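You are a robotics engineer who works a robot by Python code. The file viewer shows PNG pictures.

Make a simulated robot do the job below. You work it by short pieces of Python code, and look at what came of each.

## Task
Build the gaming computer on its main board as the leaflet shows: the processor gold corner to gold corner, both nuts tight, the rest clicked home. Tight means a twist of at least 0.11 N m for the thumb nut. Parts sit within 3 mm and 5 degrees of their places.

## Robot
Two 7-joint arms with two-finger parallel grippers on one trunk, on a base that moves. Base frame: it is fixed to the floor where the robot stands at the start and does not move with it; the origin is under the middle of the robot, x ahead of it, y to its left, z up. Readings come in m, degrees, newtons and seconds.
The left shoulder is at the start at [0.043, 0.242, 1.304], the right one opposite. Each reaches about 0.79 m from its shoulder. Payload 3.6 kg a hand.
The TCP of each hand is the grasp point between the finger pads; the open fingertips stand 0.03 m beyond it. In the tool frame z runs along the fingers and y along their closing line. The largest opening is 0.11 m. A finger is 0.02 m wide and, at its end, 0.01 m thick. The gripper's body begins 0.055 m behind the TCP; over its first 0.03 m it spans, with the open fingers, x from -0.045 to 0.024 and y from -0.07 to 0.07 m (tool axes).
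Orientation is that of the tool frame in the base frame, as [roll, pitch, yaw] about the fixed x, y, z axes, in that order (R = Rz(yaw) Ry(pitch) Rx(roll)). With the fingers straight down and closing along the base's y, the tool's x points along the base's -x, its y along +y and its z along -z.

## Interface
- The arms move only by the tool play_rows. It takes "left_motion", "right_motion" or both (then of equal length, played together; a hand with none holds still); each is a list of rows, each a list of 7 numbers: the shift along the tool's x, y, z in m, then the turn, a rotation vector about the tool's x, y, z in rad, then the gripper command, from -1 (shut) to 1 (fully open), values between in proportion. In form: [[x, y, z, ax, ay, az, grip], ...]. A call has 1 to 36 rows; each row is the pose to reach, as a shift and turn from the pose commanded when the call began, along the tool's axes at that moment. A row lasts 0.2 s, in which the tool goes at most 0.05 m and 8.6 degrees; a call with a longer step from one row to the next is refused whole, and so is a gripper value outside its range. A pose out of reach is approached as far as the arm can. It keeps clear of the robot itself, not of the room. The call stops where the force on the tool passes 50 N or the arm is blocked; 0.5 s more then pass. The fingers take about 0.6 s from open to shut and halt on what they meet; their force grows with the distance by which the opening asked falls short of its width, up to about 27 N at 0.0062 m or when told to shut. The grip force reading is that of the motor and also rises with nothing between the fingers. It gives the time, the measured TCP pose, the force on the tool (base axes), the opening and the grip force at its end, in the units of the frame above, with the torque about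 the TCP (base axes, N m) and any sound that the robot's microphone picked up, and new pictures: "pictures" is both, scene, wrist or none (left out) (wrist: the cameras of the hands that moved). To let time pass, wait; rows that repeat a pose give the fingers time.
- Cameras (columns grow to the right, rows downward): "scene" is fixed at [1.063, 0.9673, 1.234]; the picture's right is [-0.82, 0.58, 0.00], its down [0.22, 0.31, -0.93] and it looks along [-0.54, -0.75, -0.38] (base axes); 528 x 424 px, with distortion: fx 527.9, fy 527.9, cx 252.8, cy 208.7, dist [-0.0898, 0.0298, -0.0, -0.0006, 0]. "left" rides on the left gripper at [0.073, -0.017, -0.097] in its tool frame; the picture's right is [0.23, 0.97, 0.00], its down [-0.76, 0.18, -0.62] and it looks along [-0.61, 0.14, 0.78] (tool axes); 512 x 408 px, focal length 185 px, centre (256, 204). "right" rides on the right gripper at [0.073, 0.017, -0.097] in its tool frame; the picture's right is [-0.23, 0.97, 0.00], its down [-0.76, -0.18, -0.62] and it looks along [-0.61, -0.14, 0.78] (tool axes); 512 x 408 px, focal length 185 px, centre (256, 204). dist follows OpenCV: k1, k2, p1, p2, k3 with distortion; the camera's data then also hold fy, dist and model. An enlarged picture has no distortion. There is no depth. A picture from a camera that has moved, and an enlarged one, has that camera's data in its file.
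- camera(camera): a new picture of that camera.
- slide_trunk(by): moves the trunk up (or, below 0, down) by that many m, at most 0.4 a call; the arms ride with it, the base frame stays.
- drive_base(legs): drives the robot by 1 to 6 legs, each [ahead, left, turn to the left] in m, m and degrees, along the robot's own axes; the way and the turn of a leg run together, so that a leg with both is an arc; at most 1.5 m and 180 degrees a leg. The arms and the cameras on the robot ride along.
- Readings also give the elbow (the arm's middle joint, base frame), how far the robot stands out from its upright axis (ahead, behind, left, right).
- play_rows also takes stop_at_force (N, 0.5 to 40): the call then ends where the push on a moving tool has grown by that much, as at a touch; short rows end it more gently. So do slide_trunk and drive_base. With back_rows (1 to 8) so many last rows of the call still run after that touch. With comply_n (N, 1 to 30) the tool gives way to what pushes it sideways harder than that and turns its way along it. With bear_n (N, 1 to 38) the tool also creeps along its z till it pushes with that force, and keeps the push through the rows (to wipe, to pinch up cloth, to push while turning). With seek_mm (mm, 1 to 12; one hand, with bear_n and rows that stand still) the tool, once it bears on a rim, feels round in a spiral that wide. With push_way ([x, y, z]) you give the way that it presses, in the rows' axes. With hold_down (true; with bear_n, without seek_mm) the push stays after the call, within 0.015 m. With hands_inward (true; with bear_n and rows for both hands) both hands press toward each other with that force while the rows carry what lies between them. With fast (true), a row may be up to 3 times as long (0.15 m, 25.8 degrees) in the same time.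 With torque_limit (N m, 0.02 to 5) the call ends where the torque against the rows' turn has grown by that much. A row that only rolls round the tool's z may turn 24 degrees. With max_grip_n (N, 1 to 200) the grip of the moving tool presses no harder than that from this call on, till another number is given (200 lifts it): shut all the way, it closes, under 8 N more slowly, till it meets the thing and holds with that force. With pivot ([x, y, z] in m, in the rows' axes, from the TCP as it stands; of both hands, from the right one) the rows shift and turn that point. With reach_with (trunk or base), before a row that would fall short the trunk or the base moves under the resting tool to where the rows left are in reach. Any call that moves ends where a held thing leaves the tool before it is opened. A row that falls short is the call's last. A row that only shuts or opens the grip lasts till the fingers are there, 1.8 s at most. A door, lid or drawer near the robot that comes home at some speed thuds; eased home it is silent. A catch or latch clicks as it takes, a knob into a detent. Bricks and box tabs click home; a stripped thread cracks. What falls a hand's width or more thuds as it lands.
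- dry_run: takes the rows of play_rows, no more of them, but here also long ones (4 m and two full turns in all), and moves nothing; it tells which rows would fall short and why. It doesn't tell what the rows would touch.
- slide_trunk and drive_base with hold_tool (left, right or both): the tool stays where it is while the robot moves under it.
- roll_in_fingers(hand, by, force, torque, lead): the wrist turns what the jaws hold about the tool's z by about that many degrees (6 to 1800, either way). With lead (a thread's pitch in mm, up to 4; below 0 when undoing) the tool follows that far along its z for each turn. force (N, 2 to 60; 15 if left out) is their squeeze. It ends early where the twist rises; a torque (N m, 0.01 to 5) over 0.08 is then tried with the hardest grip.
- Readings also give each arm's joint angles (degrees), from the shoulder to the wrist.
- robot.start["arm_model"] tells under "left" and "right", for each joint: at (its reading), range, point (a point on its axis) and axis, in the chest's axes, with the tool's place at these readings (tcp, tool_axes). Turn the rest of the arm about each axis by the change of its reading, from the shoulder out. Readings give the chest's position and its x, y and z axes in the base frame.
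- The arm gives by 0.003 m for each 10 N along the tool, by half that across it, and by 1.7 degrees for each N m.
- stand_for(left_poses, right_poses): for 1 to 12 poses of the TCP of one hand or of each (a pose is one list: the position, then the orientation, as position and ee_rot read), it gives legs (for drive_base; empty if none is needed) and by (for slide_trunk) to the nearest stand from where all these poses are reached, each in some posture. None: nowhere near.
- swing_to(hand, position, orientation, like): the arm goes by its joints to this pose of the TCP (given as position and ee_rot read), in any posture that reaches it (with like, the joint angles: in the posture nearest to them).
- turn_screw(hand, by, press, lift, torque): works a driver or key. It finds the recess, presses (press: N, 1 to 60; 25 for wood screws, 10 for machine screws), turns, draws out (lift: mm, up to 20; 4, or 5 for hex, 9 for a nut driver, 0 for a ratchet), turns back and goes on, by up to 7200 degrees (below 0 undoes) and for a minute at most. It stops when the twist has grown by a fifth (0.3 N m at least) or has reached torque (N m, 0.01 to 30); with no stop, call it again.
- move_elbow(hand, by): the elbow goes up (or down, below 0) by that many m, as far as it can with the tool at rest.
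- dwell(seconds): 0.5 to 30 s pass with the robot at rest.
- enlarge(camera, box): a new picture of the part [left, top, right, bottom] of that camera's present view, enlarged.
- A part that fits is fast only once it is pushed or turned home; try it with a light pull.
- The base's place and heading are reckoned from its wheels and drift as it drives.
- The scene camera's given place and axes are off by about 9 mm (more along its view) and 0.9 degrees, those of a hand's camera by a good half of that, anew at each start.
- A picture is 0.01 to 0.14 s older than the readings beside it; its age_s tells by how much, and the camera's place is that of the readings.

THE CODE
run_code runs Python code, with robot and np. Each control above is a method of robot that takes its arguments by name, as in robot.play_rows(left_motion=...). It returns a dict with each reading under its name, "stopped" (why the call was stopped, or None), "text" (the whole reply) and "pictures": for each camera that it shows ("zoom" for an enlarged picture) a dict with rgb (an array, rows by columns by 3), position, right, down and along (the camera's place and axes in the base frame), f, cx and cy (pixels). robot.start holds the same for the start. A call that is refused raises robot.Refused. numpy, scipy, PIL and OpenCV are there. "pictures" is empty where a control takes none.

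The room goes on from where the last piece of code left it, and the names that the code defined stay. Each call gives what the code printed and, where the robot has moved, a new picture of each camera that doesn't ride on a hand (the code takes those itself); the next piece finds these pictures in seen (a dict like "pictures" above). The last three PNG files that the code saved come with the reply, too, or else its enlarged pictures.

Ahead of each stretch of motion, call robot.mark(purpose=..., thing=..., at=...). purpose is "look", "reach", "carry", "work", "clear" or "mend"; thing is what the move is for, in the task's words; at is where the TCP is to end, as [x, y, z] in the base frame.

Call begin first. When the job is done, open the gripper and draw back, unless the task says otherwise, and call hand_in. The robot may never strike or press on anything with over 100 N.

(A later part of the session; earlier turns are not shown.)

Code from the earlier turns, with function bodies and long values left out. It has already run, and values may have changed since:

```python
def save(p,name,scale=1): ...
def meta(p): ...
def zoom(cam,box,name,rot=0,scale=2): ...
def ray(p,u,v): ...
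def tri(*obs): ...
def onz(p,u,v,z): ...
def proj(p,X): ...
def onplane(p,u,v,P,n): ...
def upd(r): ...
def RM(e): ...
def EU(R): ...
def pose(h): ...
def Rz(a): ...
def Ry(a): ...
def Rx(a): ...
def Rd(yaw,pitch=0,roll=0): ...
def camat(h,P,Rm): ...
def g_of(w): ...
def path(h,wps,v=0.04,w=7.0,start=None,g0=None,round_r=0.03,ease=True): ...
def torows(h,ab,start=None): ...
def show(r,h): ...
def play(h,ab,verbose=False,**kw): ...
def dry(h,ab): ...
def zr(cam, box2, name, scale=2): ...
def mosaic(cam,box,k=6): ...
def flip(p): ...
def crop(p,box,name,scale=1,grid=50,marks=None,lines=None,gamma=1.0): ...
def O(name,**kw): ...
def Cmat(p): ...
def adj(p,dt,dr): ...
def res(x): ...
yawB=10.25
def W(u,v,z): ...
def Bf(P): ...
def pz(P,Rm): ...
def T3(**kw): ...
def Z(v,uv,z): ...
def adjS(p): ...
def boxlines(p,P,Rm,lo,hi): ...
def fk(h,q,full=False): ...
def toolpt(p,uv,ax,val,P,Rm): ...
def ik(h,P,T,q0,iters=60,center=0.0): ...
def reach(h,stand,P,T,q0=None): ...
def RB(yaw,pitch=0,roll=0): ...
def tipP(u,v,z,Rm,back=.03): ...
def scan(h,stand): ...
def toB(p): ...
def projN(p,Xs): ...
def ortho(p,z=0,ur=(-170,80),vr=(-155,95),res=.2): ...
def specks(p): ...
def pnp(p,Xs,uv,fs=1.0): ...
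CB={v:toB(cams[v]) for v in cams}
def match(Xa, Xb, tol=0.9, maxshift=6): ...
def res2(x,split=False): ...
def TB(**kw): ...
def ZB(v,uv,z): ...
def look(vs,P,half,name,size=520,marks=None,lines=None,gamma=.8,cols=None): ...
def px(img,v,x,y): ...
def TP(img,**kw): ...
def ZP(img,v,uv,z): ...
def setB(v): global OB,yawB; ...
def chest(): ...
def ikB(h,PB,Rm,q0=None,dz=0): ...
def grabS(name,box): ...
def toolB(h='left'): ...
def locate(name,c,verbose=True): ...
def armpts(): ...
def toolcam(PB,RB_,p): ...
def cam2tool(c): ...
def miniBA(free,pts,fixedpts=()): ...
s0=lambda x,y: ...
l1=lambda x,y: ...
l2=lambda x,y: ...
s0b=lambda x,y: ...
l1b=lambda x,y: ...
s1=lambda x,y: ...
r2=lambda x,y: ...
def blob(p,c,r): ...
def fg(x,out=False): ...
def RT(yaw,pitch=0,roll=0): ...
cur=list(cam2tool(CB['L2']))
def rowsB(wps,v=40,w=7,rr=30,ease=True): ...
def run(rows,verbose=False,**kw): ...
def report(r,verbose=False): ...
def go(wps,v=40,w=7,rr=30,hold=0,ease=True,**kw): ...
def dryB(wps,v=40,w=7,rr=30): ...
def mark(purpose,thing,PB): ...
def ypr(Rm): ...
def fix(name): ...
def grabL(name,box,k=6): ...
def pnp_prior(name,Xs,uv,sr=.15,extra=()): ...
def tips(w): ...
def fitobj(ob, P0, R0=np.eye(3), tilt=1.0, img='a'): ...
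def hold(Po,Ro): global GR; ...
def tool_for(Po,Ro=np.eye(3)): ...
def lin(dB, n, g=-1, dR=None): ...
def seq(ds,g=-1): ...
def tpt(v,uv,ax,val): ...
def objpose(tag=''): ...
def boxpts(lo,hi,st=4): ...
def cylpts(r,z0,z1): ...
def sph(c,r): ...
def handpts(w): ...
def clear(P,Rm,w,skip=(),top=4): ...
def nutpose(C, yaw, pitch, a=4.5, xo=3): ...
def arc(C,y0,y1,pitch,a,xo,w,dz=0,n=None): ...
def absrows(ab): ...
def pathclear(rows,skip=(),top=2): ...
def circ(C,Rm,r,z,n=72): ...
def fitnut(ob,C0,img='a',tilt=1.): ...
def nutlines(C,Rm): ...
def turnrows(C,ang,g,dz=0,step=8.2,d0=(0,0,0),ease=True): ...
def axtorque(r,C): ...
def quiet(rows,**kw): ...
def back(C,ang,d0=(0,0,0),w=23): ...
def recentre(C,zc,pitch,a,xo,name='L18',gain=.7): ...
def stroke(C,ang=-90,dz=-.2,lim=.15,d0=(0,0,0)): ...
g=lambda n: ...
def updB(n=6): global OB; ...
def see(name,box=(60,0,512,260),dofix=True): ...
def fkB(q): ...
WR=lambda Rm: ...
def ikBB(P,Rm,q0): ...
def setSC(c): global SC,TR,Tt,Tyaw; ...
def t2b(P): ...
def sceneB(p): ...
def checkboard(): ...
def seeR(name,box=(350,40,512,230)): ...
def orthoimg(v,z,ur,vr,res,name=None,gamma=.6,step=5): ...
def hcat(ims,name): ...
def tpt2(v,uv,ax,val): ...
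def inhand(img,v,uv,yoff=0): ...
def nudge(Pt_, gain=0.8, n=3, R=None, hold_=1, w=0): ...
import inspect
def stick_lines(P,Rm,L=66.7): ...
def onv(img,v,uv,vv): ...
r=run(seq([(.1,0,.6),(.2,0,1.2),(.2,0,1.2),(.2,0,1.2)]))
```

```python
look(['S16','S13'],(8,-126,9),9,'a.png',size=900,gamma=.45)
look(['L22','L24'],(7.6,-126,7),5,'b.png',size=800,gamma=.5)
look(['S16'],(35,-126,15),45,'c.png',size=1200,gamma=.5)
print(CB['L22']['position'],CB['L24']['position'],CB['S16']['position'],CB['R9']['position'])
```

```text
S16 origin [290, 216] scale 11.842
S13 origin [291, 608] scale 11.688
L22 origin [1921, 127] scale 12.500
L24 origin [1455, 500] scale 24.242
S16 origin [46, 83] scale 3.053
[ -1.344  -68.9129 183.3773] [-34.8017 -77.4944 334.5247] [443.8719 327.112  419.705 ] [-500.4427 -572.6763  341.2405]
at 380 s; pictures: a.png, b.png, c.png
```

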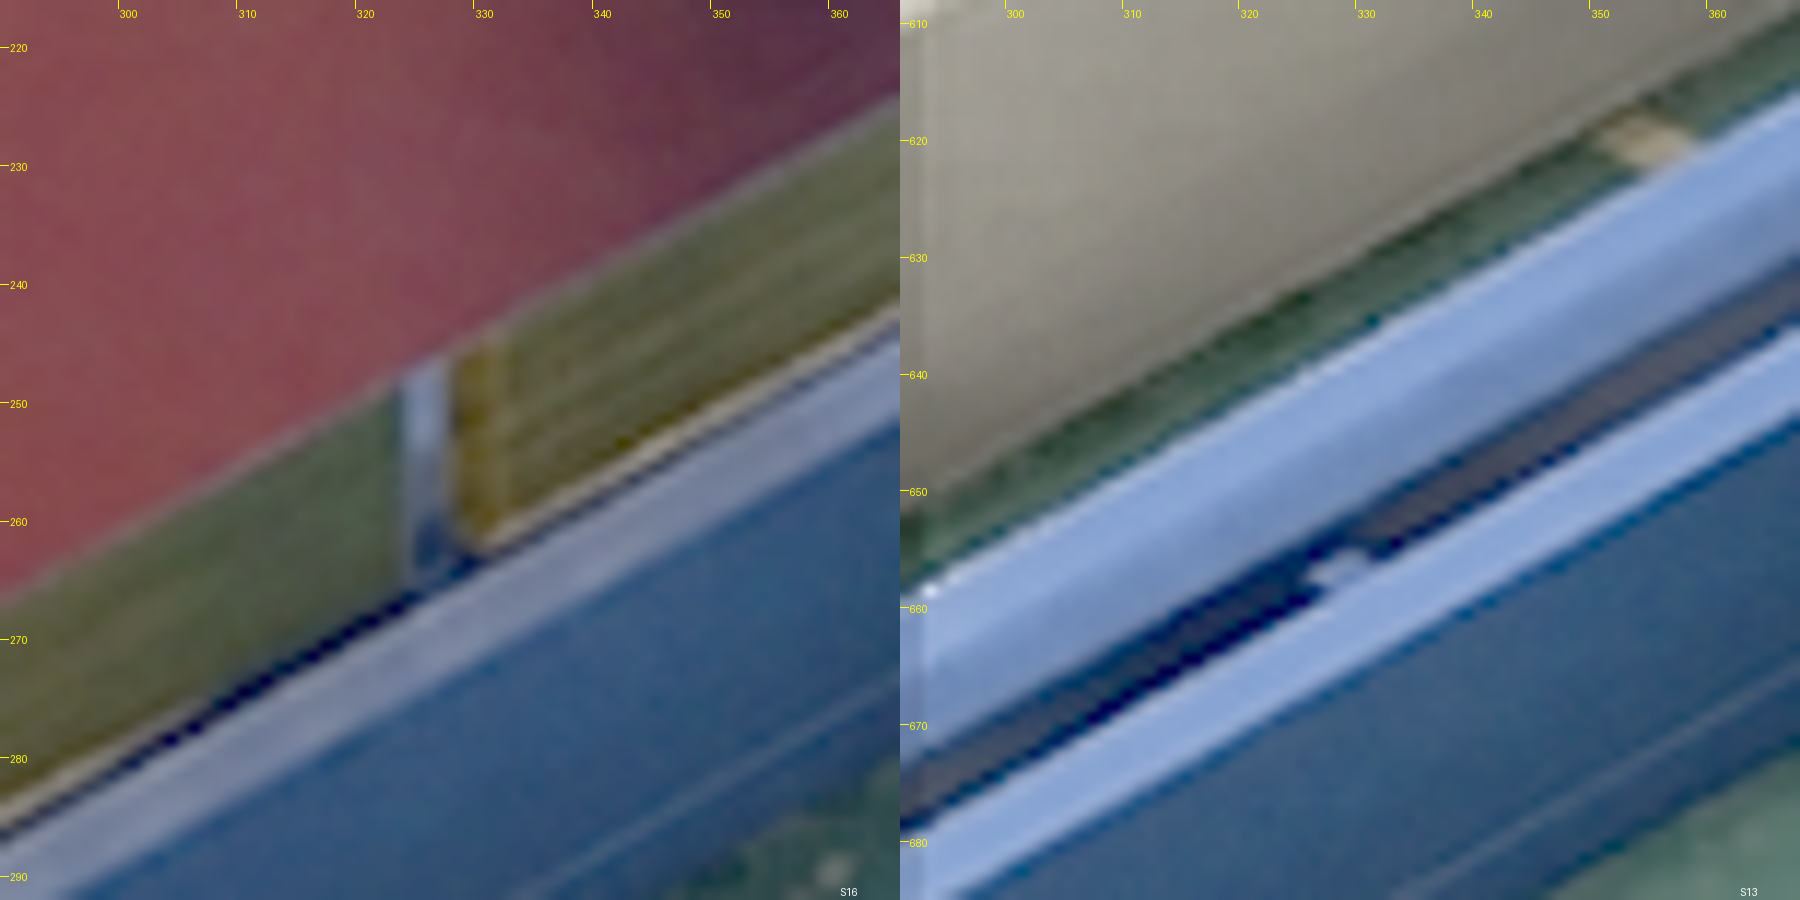

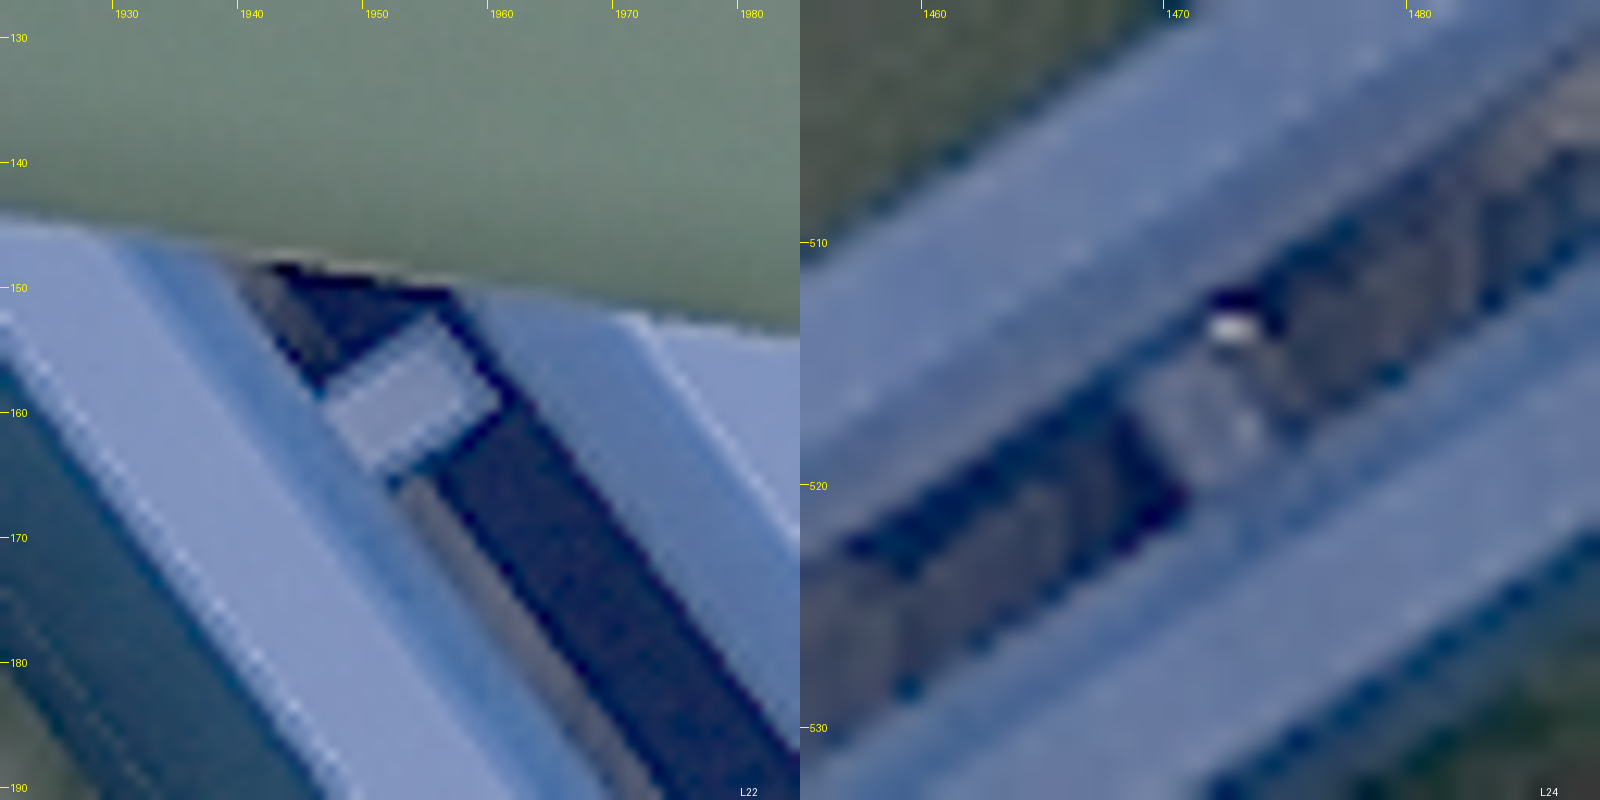

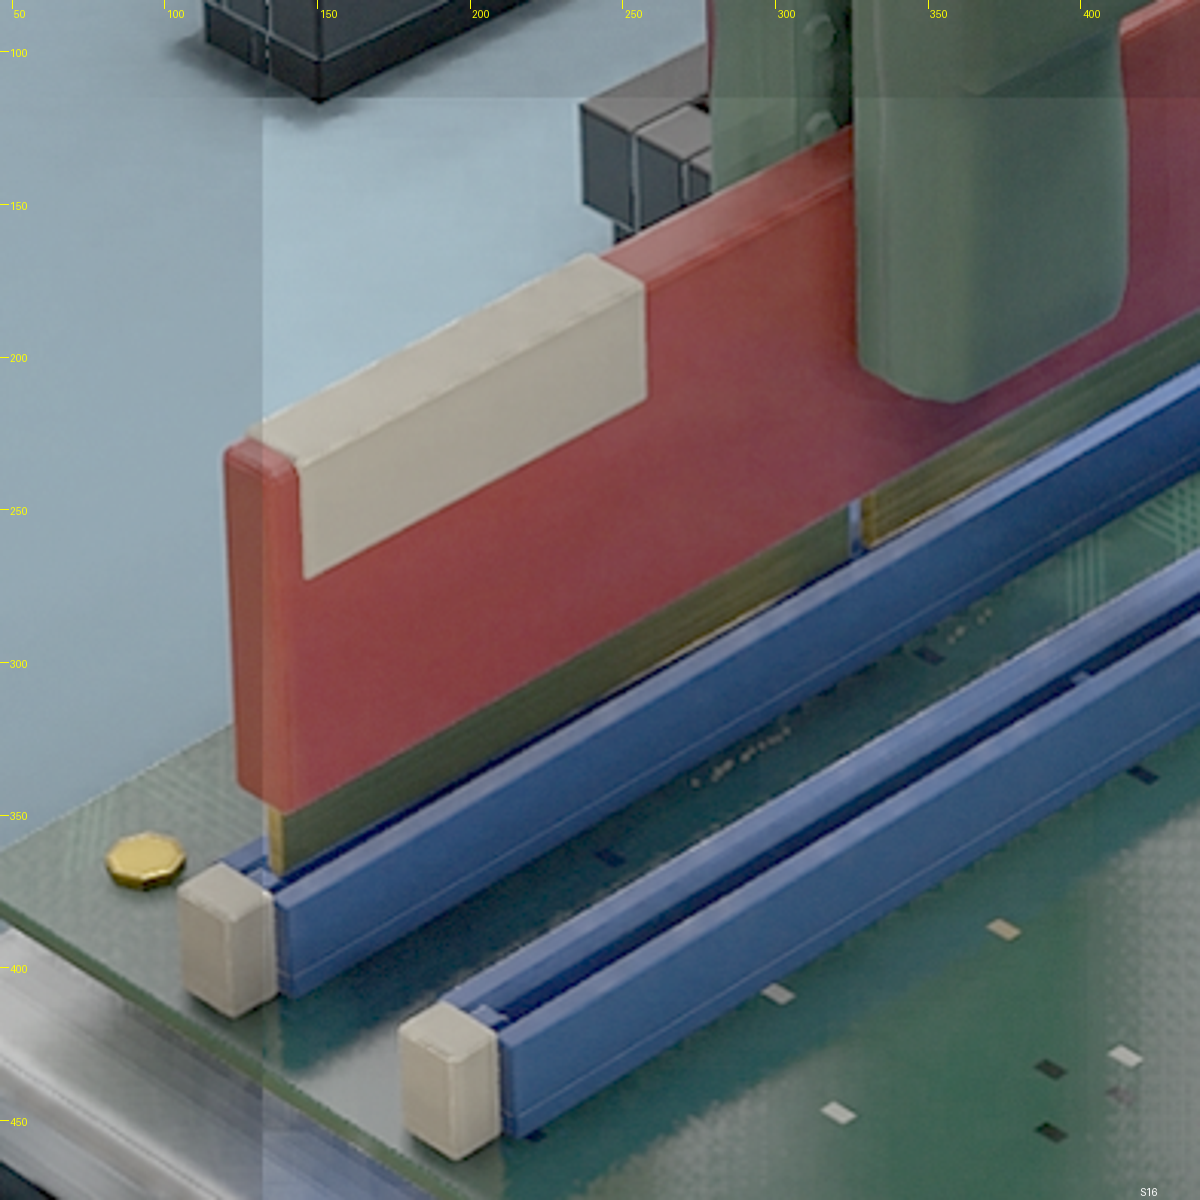

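```python
mark('mend','RAM stick',(1.0,-126,58))
r=run(seq([(.1,0,.8),(.3,0,1.6),(.3,0,1.6),(.3,0,1.6),(.3,0,1.6)]));print(Rz(-yawB)@r['left_mean force'])
see('L35');objpose()
grabS('S17',[180,270,290,360])
look(['L35'],(-63,-126,12),10,'a.png',size=900,gamma=.55)
look(['S17','S16'],(68,-126,9),7,'b.png',size=700,gamma=.5)
```

```text
t 380.8 stopped: None | read [   1.6 -127.3   55.1] est [   1.4 -126.3   58.1] F [2.5 0.5 0.3] T [-0.01 -0.17  0.02] w 0.0048 gf 27.0 q [61.3, 47.1, -85.0, 67.6, 97.4, -76.0, 74.7] elbow [-176.   64.  372.]
[ 2.5426 -0.2109 -0.91  ]
L35 specks 41 median err 0.19 spread [182. 210.]
seen [   1.22 -126.21   56.72] [-0.18  0.17  0.03] est was [   1.4  -126.28   58.1 ] [-0.18  0.42 -0.06]
 object [   2.18 -126.3     7.1 ] [-0.03 -0.17 -0.18]
L35 origin [1325, 974] scale 4.813
S17 origin [104, 332] scale 11.111
S16 origin [104, 332] scale 11.111
at 381 s; pictures: scene, a.png, b.png
```

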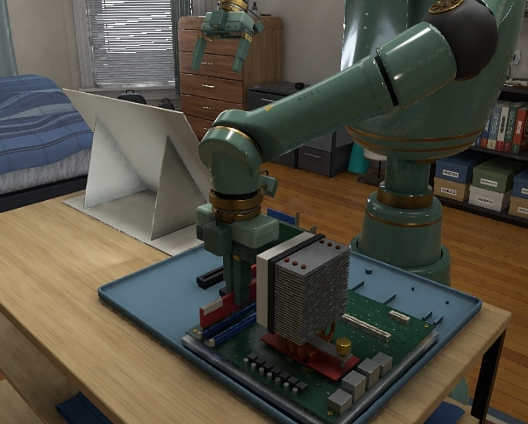

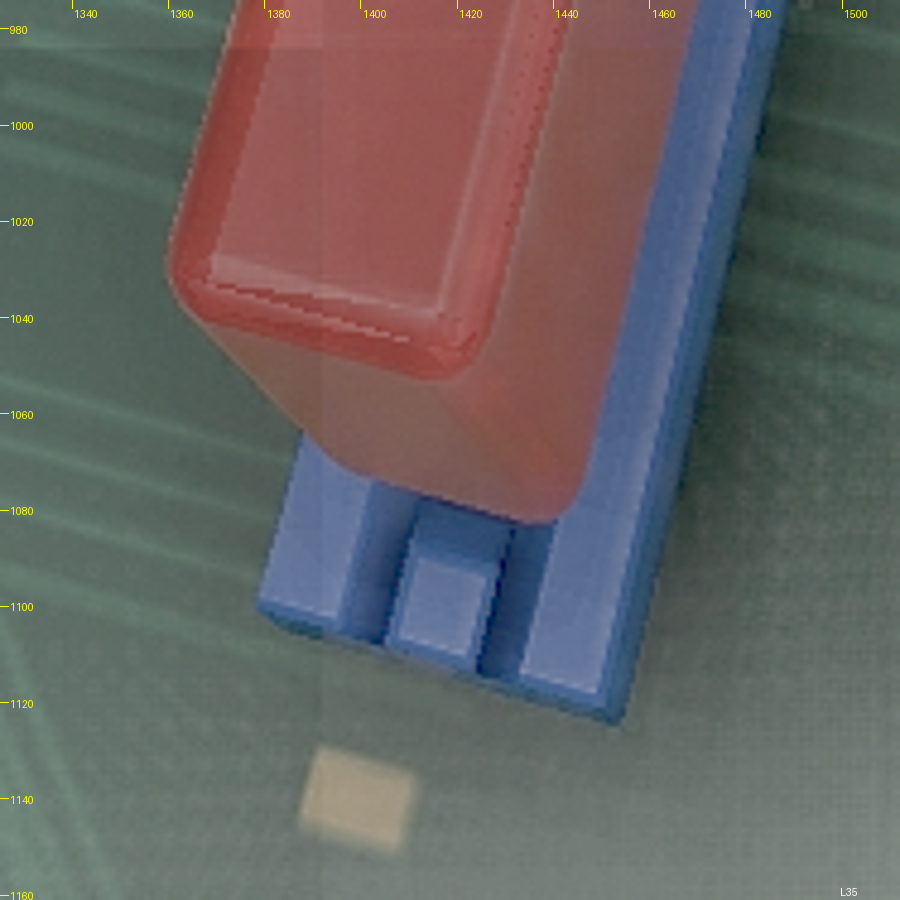

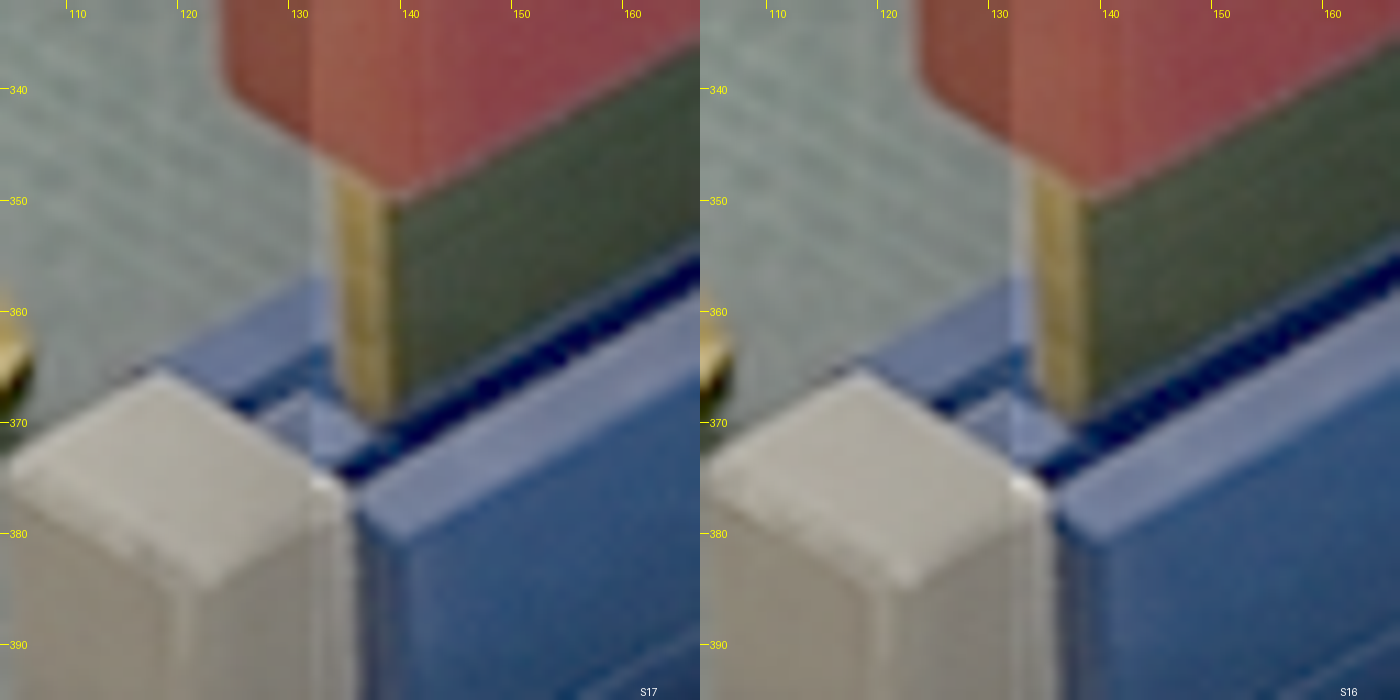

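```python
r=run(seq([(.1,0,.8),(.2,0,1.6),(.2,0,1.6),(.2,0,1.6),(.2,0,1.6),(.2,0,1.6)]));print(Rz(-yawB)@r['left_mean force'])
see('L36');objpose()
grabS('S18',[180,270,290,360])
look(['L36'],(-63,-126,12),10,'a.png',size=900,gamma=.55)
look(['S18','S16'],(68,-126,9),7,'b.png',size=700,gamma=.5)
```

```text
t 382.1 stopped: None | read [  -0.8 -126.5   56.3] est [   1.4 -126.2   58.3] F [-0.2 -0.4 -0.2] T [-0.03 -0.09  0.03] w 0.0048 gf 26.9 q [61.4, 47.2, -85.0, 67.7, 97.8, -76.4, 74.7] elbow [-176.   63.  373.]
[ 0.932  -0.0143 -0.61  ]
L36 specks 41 median err 0.19 spread [182. 210.]
seen [   0.44 -126.23   58.07] [-0.18 -0.08  0.02] est was [   1.42 -126.21   58.32] [-0.18  0.17  0.03]
 object [   1.19 -126.31    8.45] [-0.02  0.08 -0.18]
L36 origin [1331, 966] scale 4.891
S18 origin [104, 332] scale 11.111
S16 origin [104, 332] scale 11.111
at 382 s; pictures: scene, a.png, b.png
```

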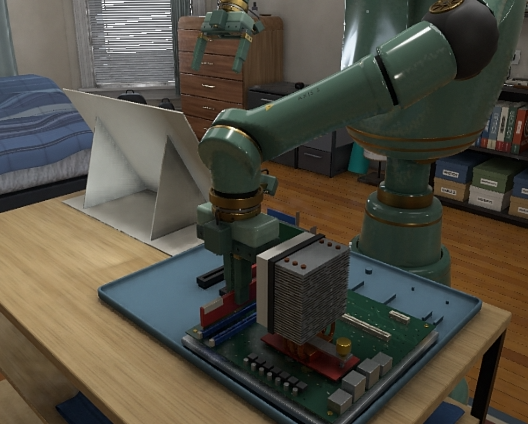

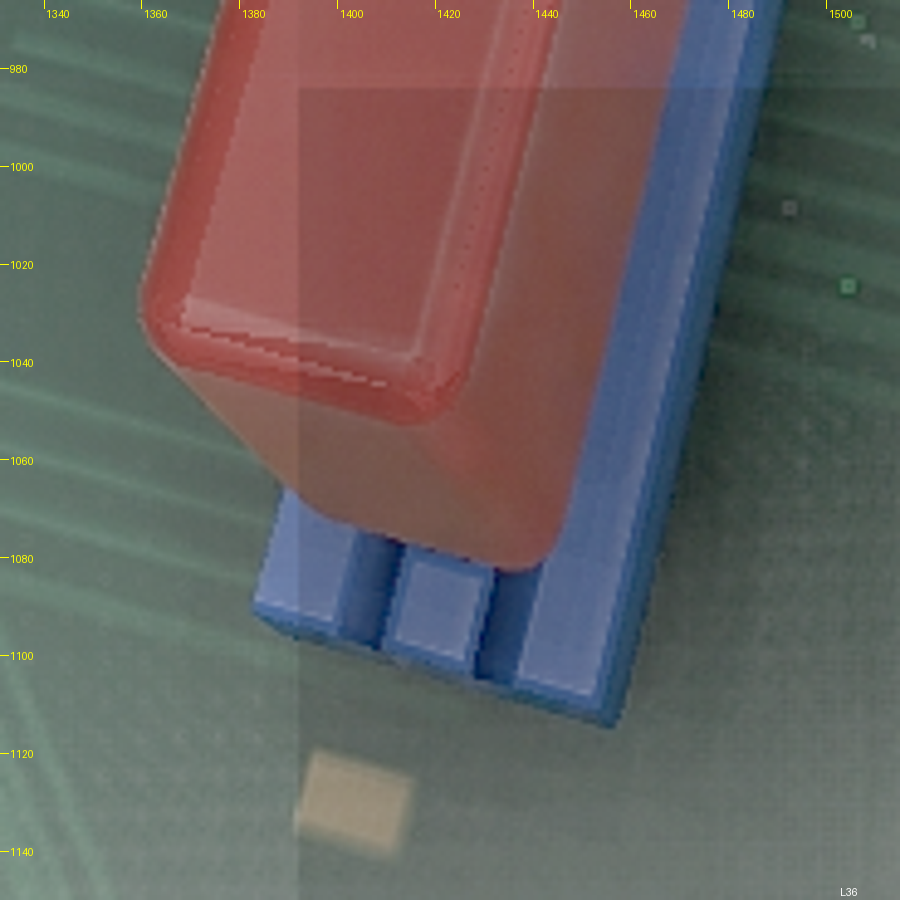

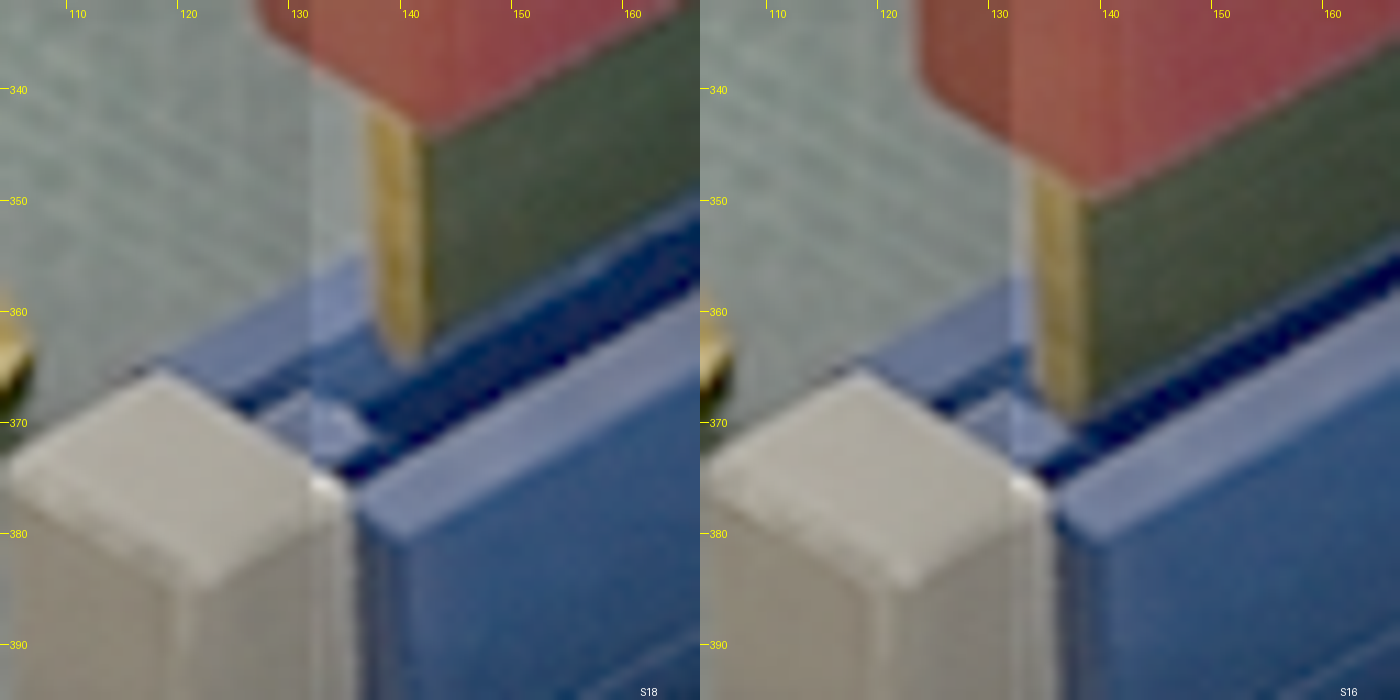

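```python
mark('work','RAM stick',(0.5,-126,54))
r=run(seq([(0,0.05,-1.2),(0,0.1,-2.4),(0,0.1,-3.6),(0,0.1,-3.6),(0,0.1,-3.6),(0,0.1,-3.6)]));print(Rz(-yawB)@r['left_mean force'])
see('L37');objpose()
grabS('S19',[180,270,290,360])
look(['L37'],(-63,-126,12),10,'a.png',size=900,gamma=.55)
look(['S19','S16'],(68,-126,9),7,'b.png',size=700,gamma=.5)
```

```text
t 383.4 stopped: None | read [   0.4 -126.3   56.2] est [   0.4 -126.1   54.5] F [-0.  -0.7  5.1] T [-0.05  0.01  0.02] w 0.0048 gf 26.9 q [61.2, 47.2, -84.9, 67.5, 97.7, -76.1, 74.5] elbow [-177.   64.  372.]
[ 0.395  -0.5176  4.65  ]
L37 specks 41 median err 0.20 spread [182. 210.]
seen [   0.24 -126.11   57.09] [-0.16 -0.02  0.14] est was [   0.44 -126.13   54.47] [-0.18 -0.08  0.02]
 object [   1.05 -126.3     7.46] [-0.14  0.02 -0.16]
L37 origin [1330, 963] scale 4.865
S19 origin [104, 332] scale 11.111
S16 origin [104, 332] scale 11.111
at 383 s; pictures: scene, a.png, b.png
```

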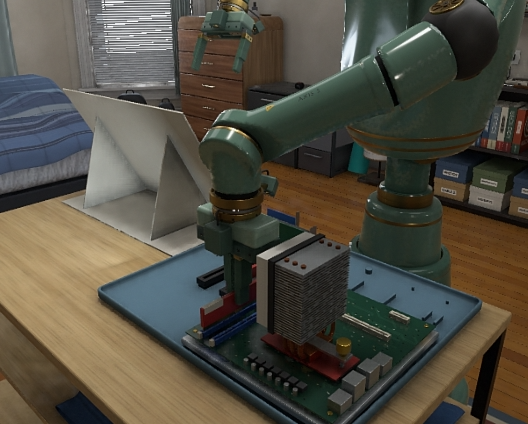

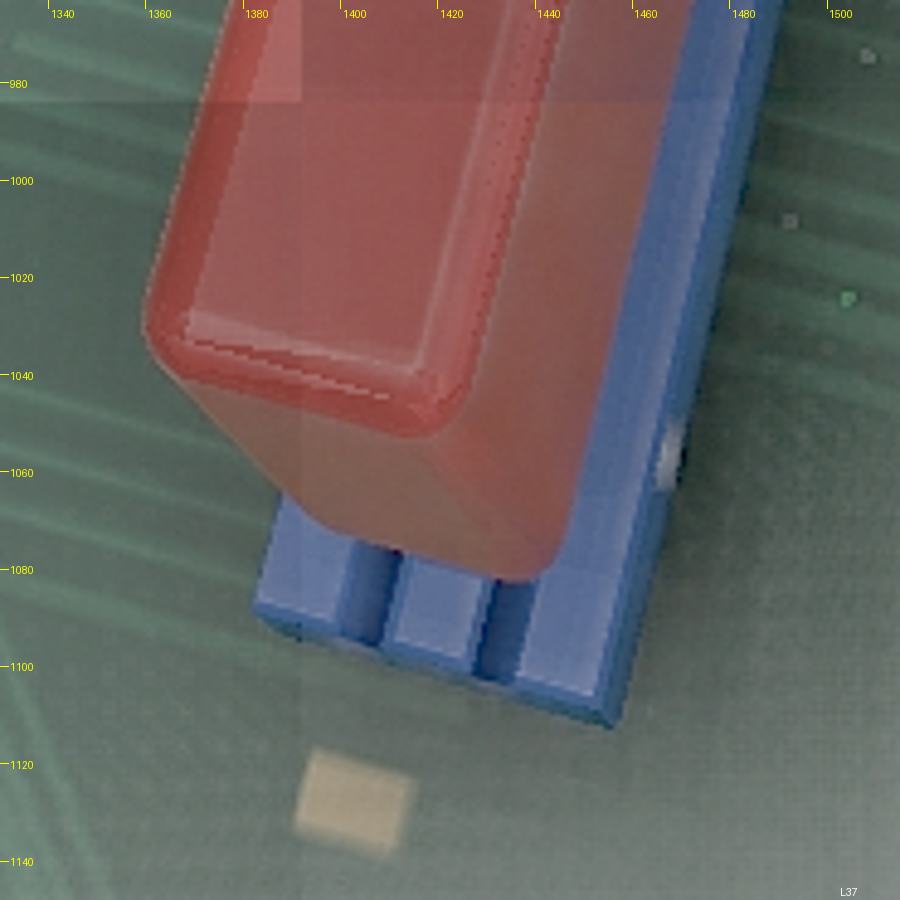

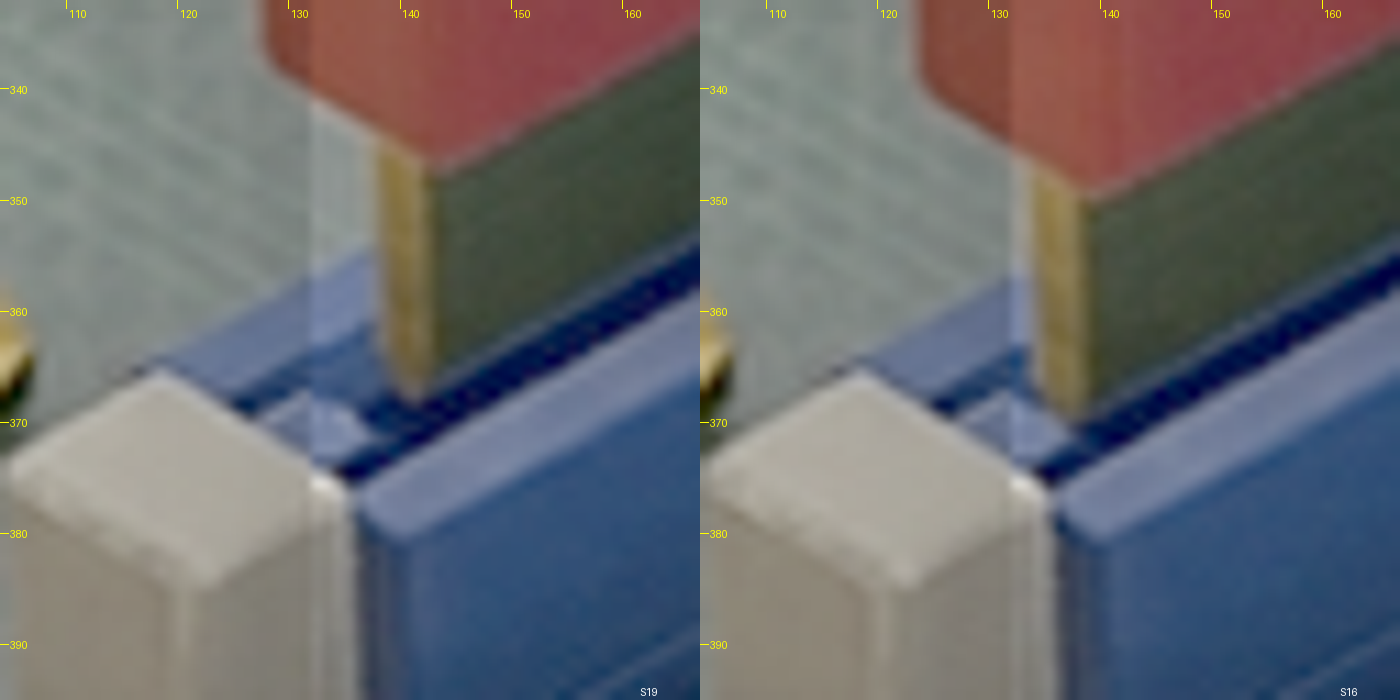

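```python
seeR('R10')
look(['S13','S16','S19'],(8,-126,8),5,'a.png',size=630,gamma=.45)
look(['L22','L24','R6'],(7.6,-126,7),4,'b.png',size=630,gamma=.5)
look(['R9','R10'],(8,-126,9),7,'c.png',size=800,gamma=.5)
```

```text
R10 specks 26 median err 0.07 spread [122. 211.]
S13 origin [308, 629] scale 15.000
S16 origin [307, 237] scale 15.000
S19 origin [307, 237] scale 15.000
L22 origin [1927, 133] scale 12.353
L24 origin [1458, 504] scale 24.231
R6 origin [711, 483] scale 42.000
R9 origin [704, 472] scale 30.769
R10 origin [704, 472] scale 30.769
at 383 s; pictures: a.png, b.png, c.png
```

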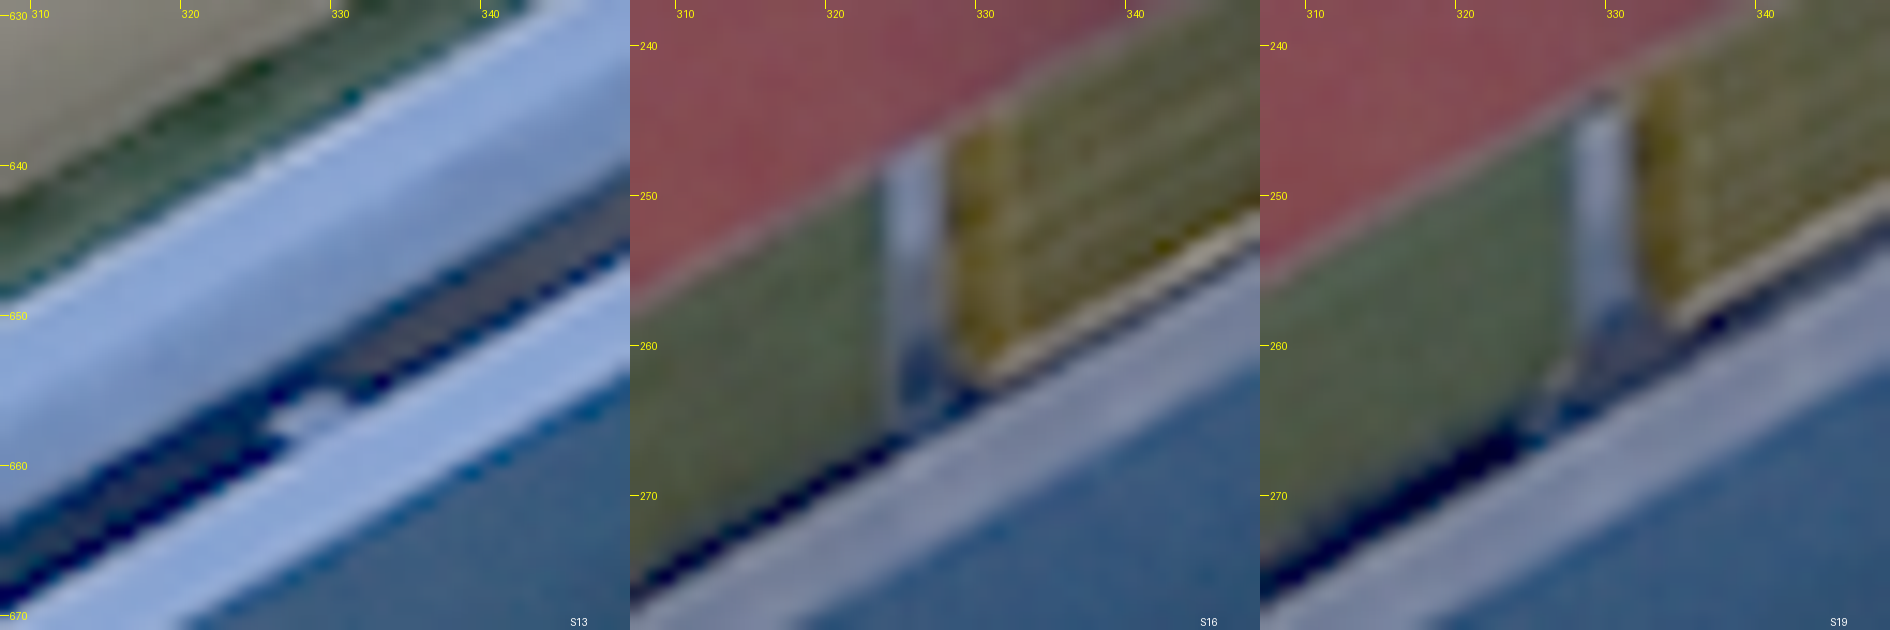

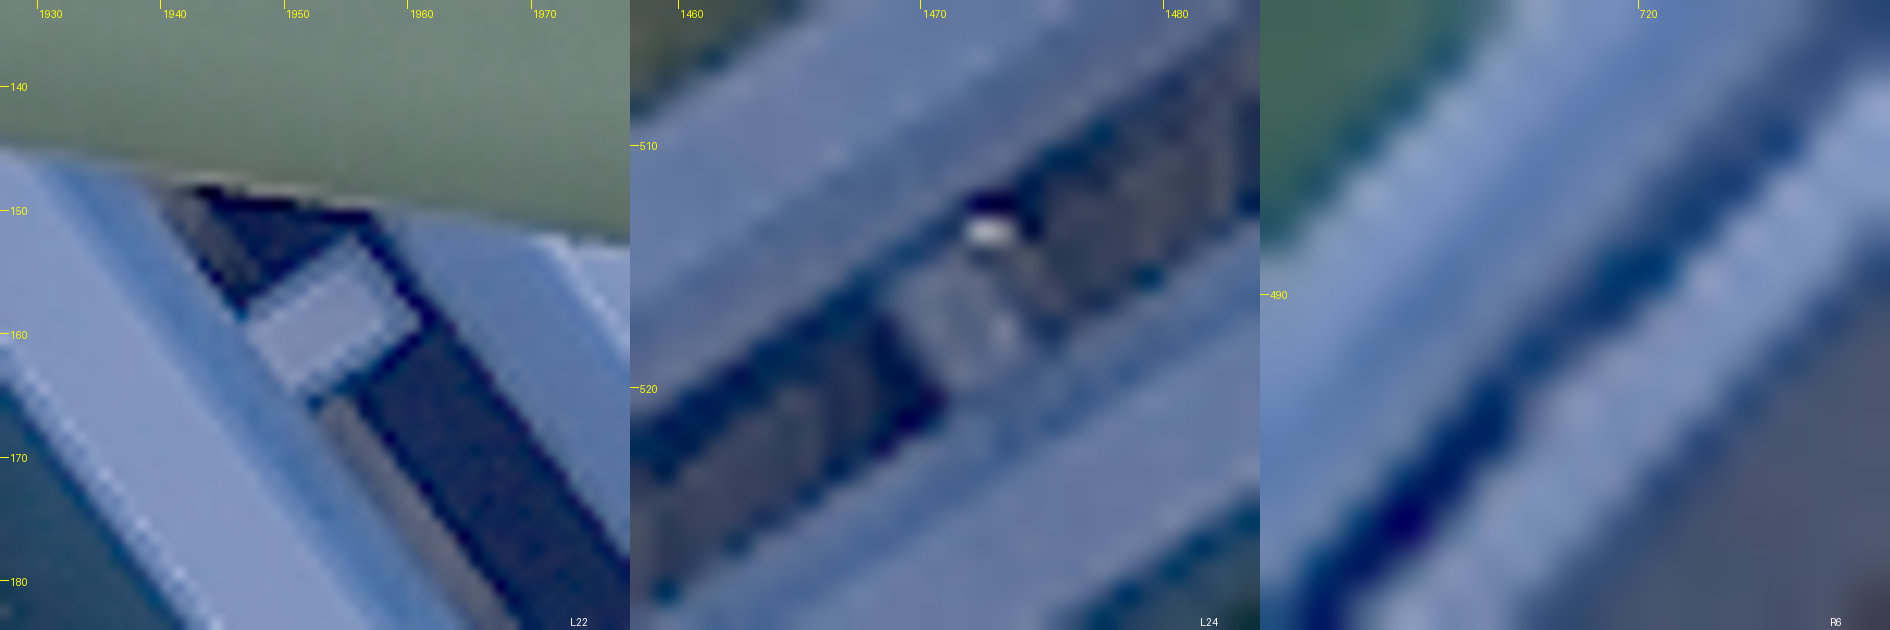

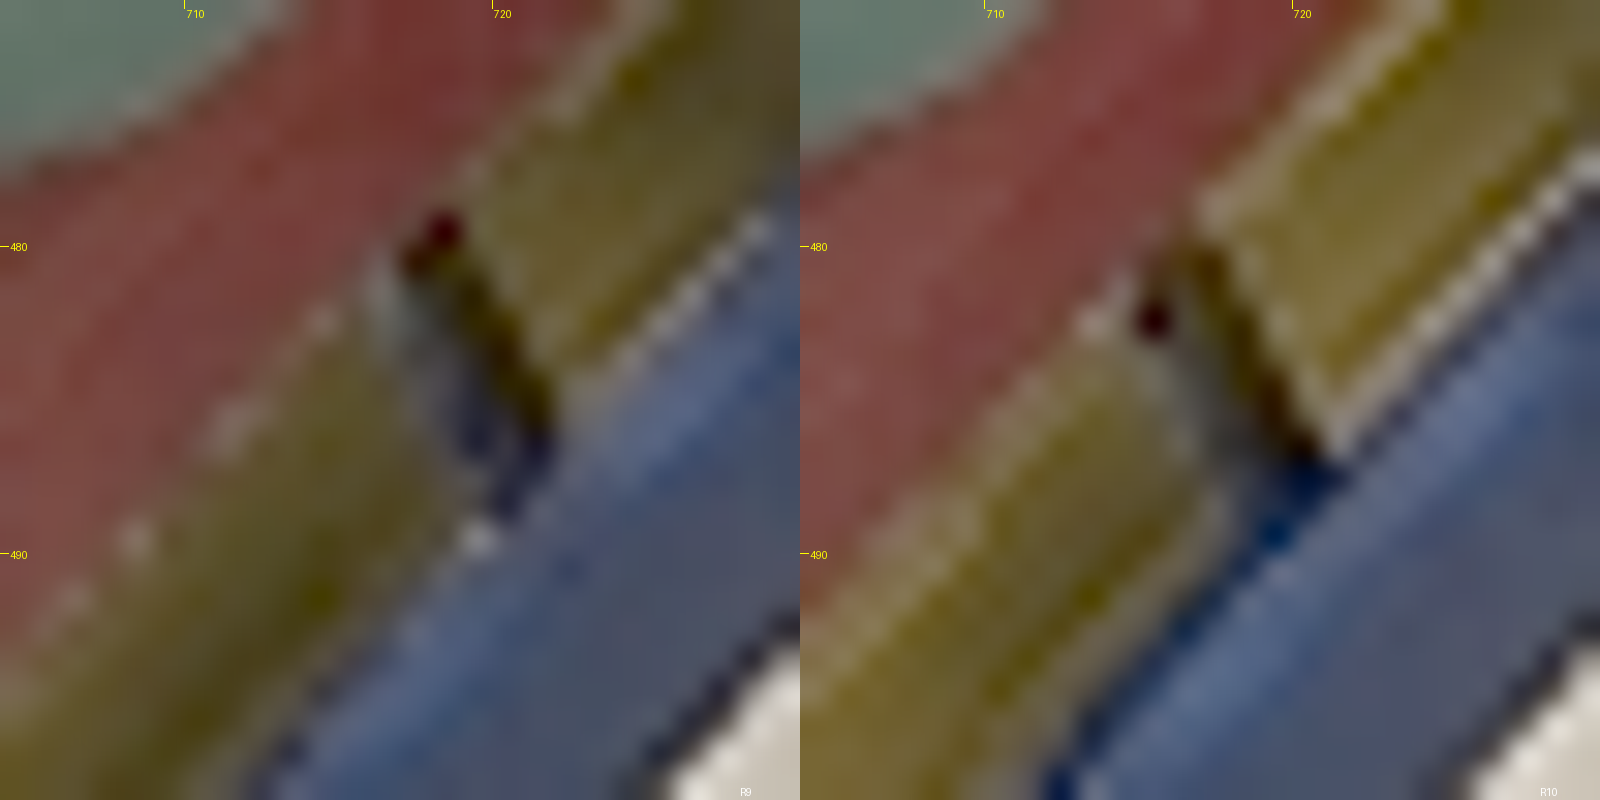

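```python
print('key far/-v corner',TB(S13=px('a','S13',268,420),L22=px('b','L22',352,235)))
print('key near/-v corner',TB(S13=px('a','S13',328,388),L22=px('b','L22',420,322)))
for v,xs in(('S16',((885,420),(1008,380))),('S19',((1570,365),(1698,320)))):
    print(v,[onv('a',v,x,-125.45) for x in xs])
print('S13 walls',ZP('a','S13',(0,315),8).round(2),ZP('a','S13',(0,600),8).round(2),ZP('a','S13',(190,625),8).round(2))
print('S13 chamfer bottom',onv('a','S13',(0,520),-127.1))
```

```text
key far/-v corner (array([   8.44, -127.16,    5.98]), array([0.07, 0.07]))
key near/-v corner (array([   7.06, -127.23,    5.87]), array([0.06, 0.06]))
S16 [array([  10.06, -125.45,    7.45]), array([   7.37, -125.45,    6.9 ])]
S19 [array([   8.84, -125.45,    7.88]), array([   6.04, -125.45,    7.37])]
S13 walls [  11.37 -129.98    8.  ] [  16.85 -124.34    8.  ] [  15.32 -121.72    8.  ]
S13 chamfer bottom [  14.2  -127.1     6.92]
at 383 s; pictures: none, as the robot has not moved
```

```python
mark('work','RAM stick',(0.5,-126,51.5))
r=run(seq([(0,0,0)]*8),bear_n=22);print(Rz(-yawB)@r['left_mean force'])
see('L38');objpose()
grabS('S20',[180,270,290,360])
look(['L38'],(-63,-126,12),10,'a.png',size=700,gamma=.55)
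look(['S20'],(35,-126,15),45,'b.png',size=1000,gamma=.5)
```

```text
(pose taken from the reading)
t 385.2 stopped: None | read [   0.3 -126.6   51.6] est [   0.3 -126.6   51.6] F [-1.2  1.5 23. ] T [0.02 0.23 0.04] w 0.0048 gf 27.2 q [60.6, 46.1, -84.6, 65.4, 97.8, -75.7, 73.2] elbow [-179.   59.  368.]
heard: snap
[-0.6842  1.2297 16.09  ]
L38 specks 40 median err 0.22 spread [182. 210.]
seen [   0.74 -126.25   51.63] [-0.16 -0.16  0.05] est was [   0.25 -126.61   51.61] [ 0.36 -0.2   0.  ]
 object [   1.43 -126.36    2.  ] [-0.05  0.16 -0.16]
L38 origin [1321, 958] scale 3.646
S20 origin [46, 83] scale 2.545
at 385 s; pictures: scene, a.png, b.png
```

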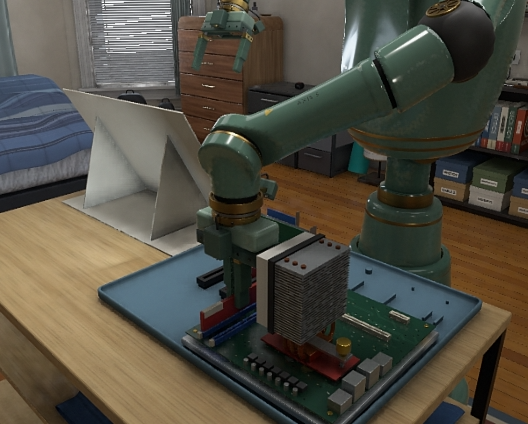

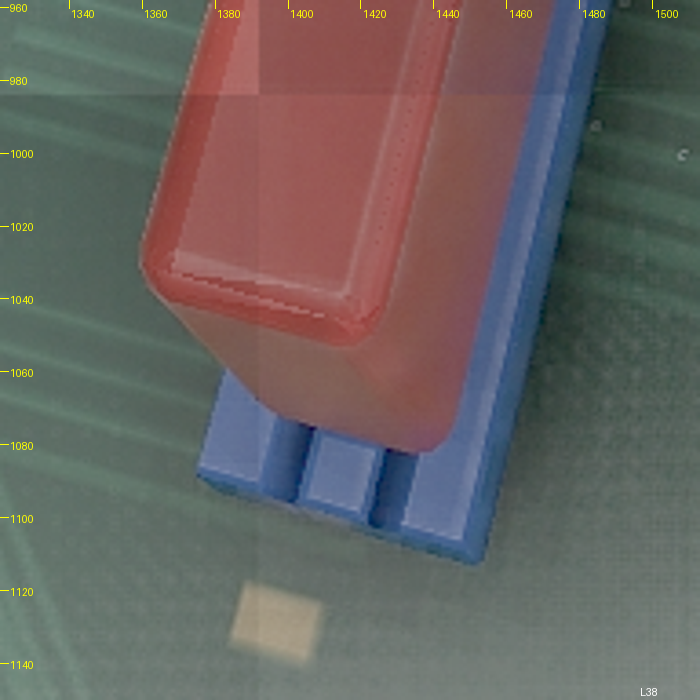

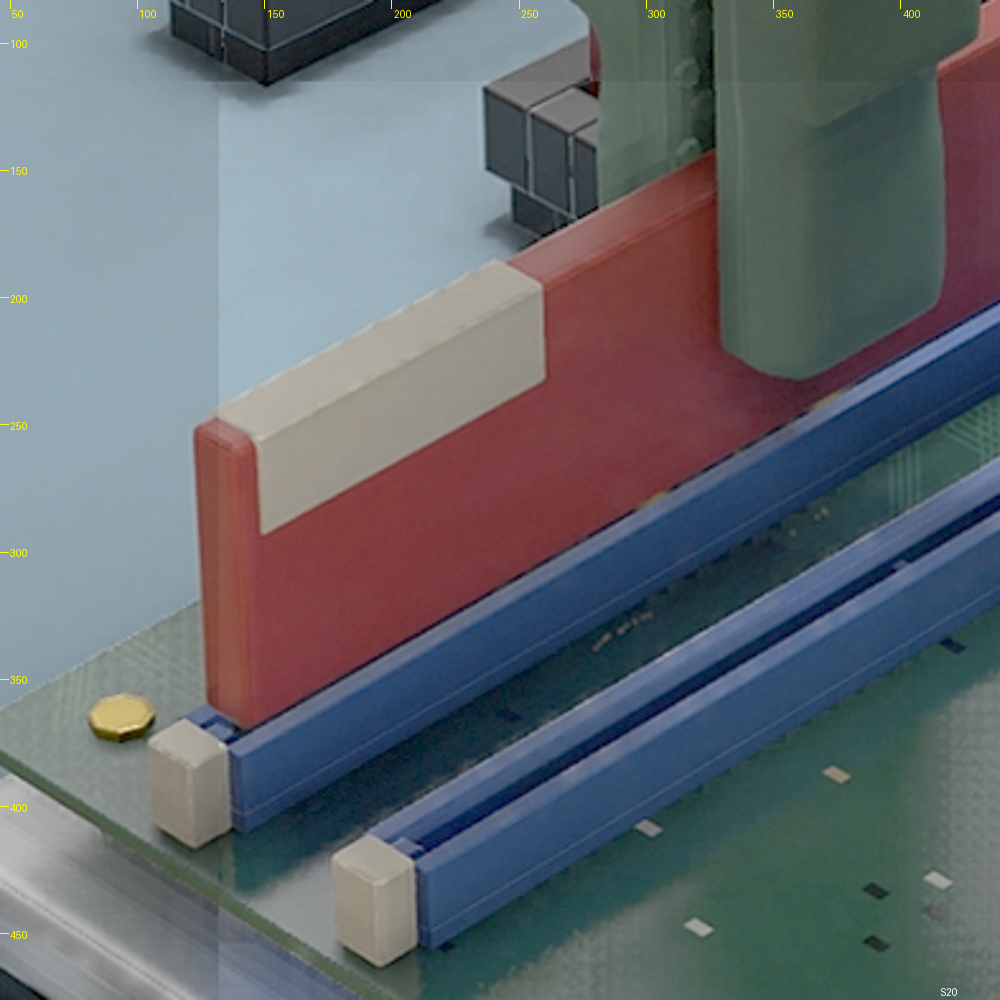

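```python
r=upd(robot.dwell(seconds=0.5));report(r);print(Rz(-yawB)@r['left_mean force'])
```

```text
t 385.7 stopped: None | read [   0.2 -126.7   51.6] est [   0.7 -126.3   51.6] F [-1.9  1.5 21.2] T [0.08 0.18 0.05] w 0.0048 gf 27.1 q [60.6, 46.1, -84.6, 65.4, 97.8, -75.7, 73.2] elbow [-179.   59.  368.]
[-0.8079  1.6175 22.05  ]
at 386 s; pictures: scene
```

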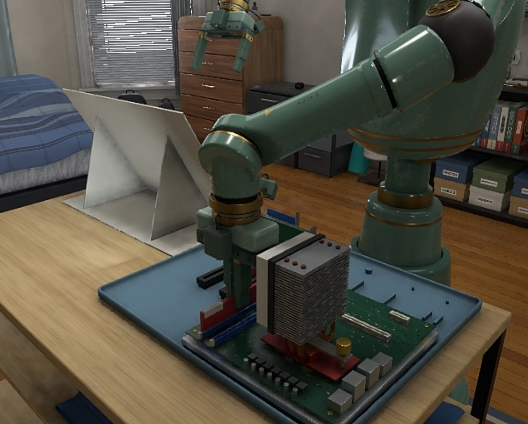

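```python
P0=cur[0].copy()
mark('work','RAM stick',P0)
r=quiet(seq([(0,0,1),(0,0,2.5)]));F=Rz(-yawB)@r['left_contact_force'];print(F)
if F[2]>8:
    d=F[2]/2.6+1.6
    r=quiet(seq([(0,0,d*.35),(0,0,d*.7),(0,0,d),(0,0,d),(0,0,d)]));print(d,Rz(-yawB)@r['left_mean force'])
cur[0]=P0
see('L39');objpose()
look(['L39'],(-63,-126,12),10,'a.png',size=500,gamma=.55)
```

```text
[-2.2393  1.1116 17.6   ]
8.36923076923077 [ 1.6744 -1.8842 -4.29  ]
L39 specks 40 median err 0.22 spread [182. 210.]
seen [   0.72 -126.08   51.62] [-0.19 -0.09  0.19] est was [   0.74 -126.25   51.63] [-0.16 -0.16  0.05]
 object [   1.47 -126.31    1.99] [-0.19  0.09 -0.19]
L39 origin [1321, 958] scale 2.604
at 387 s; pictures: scene, a.png
```

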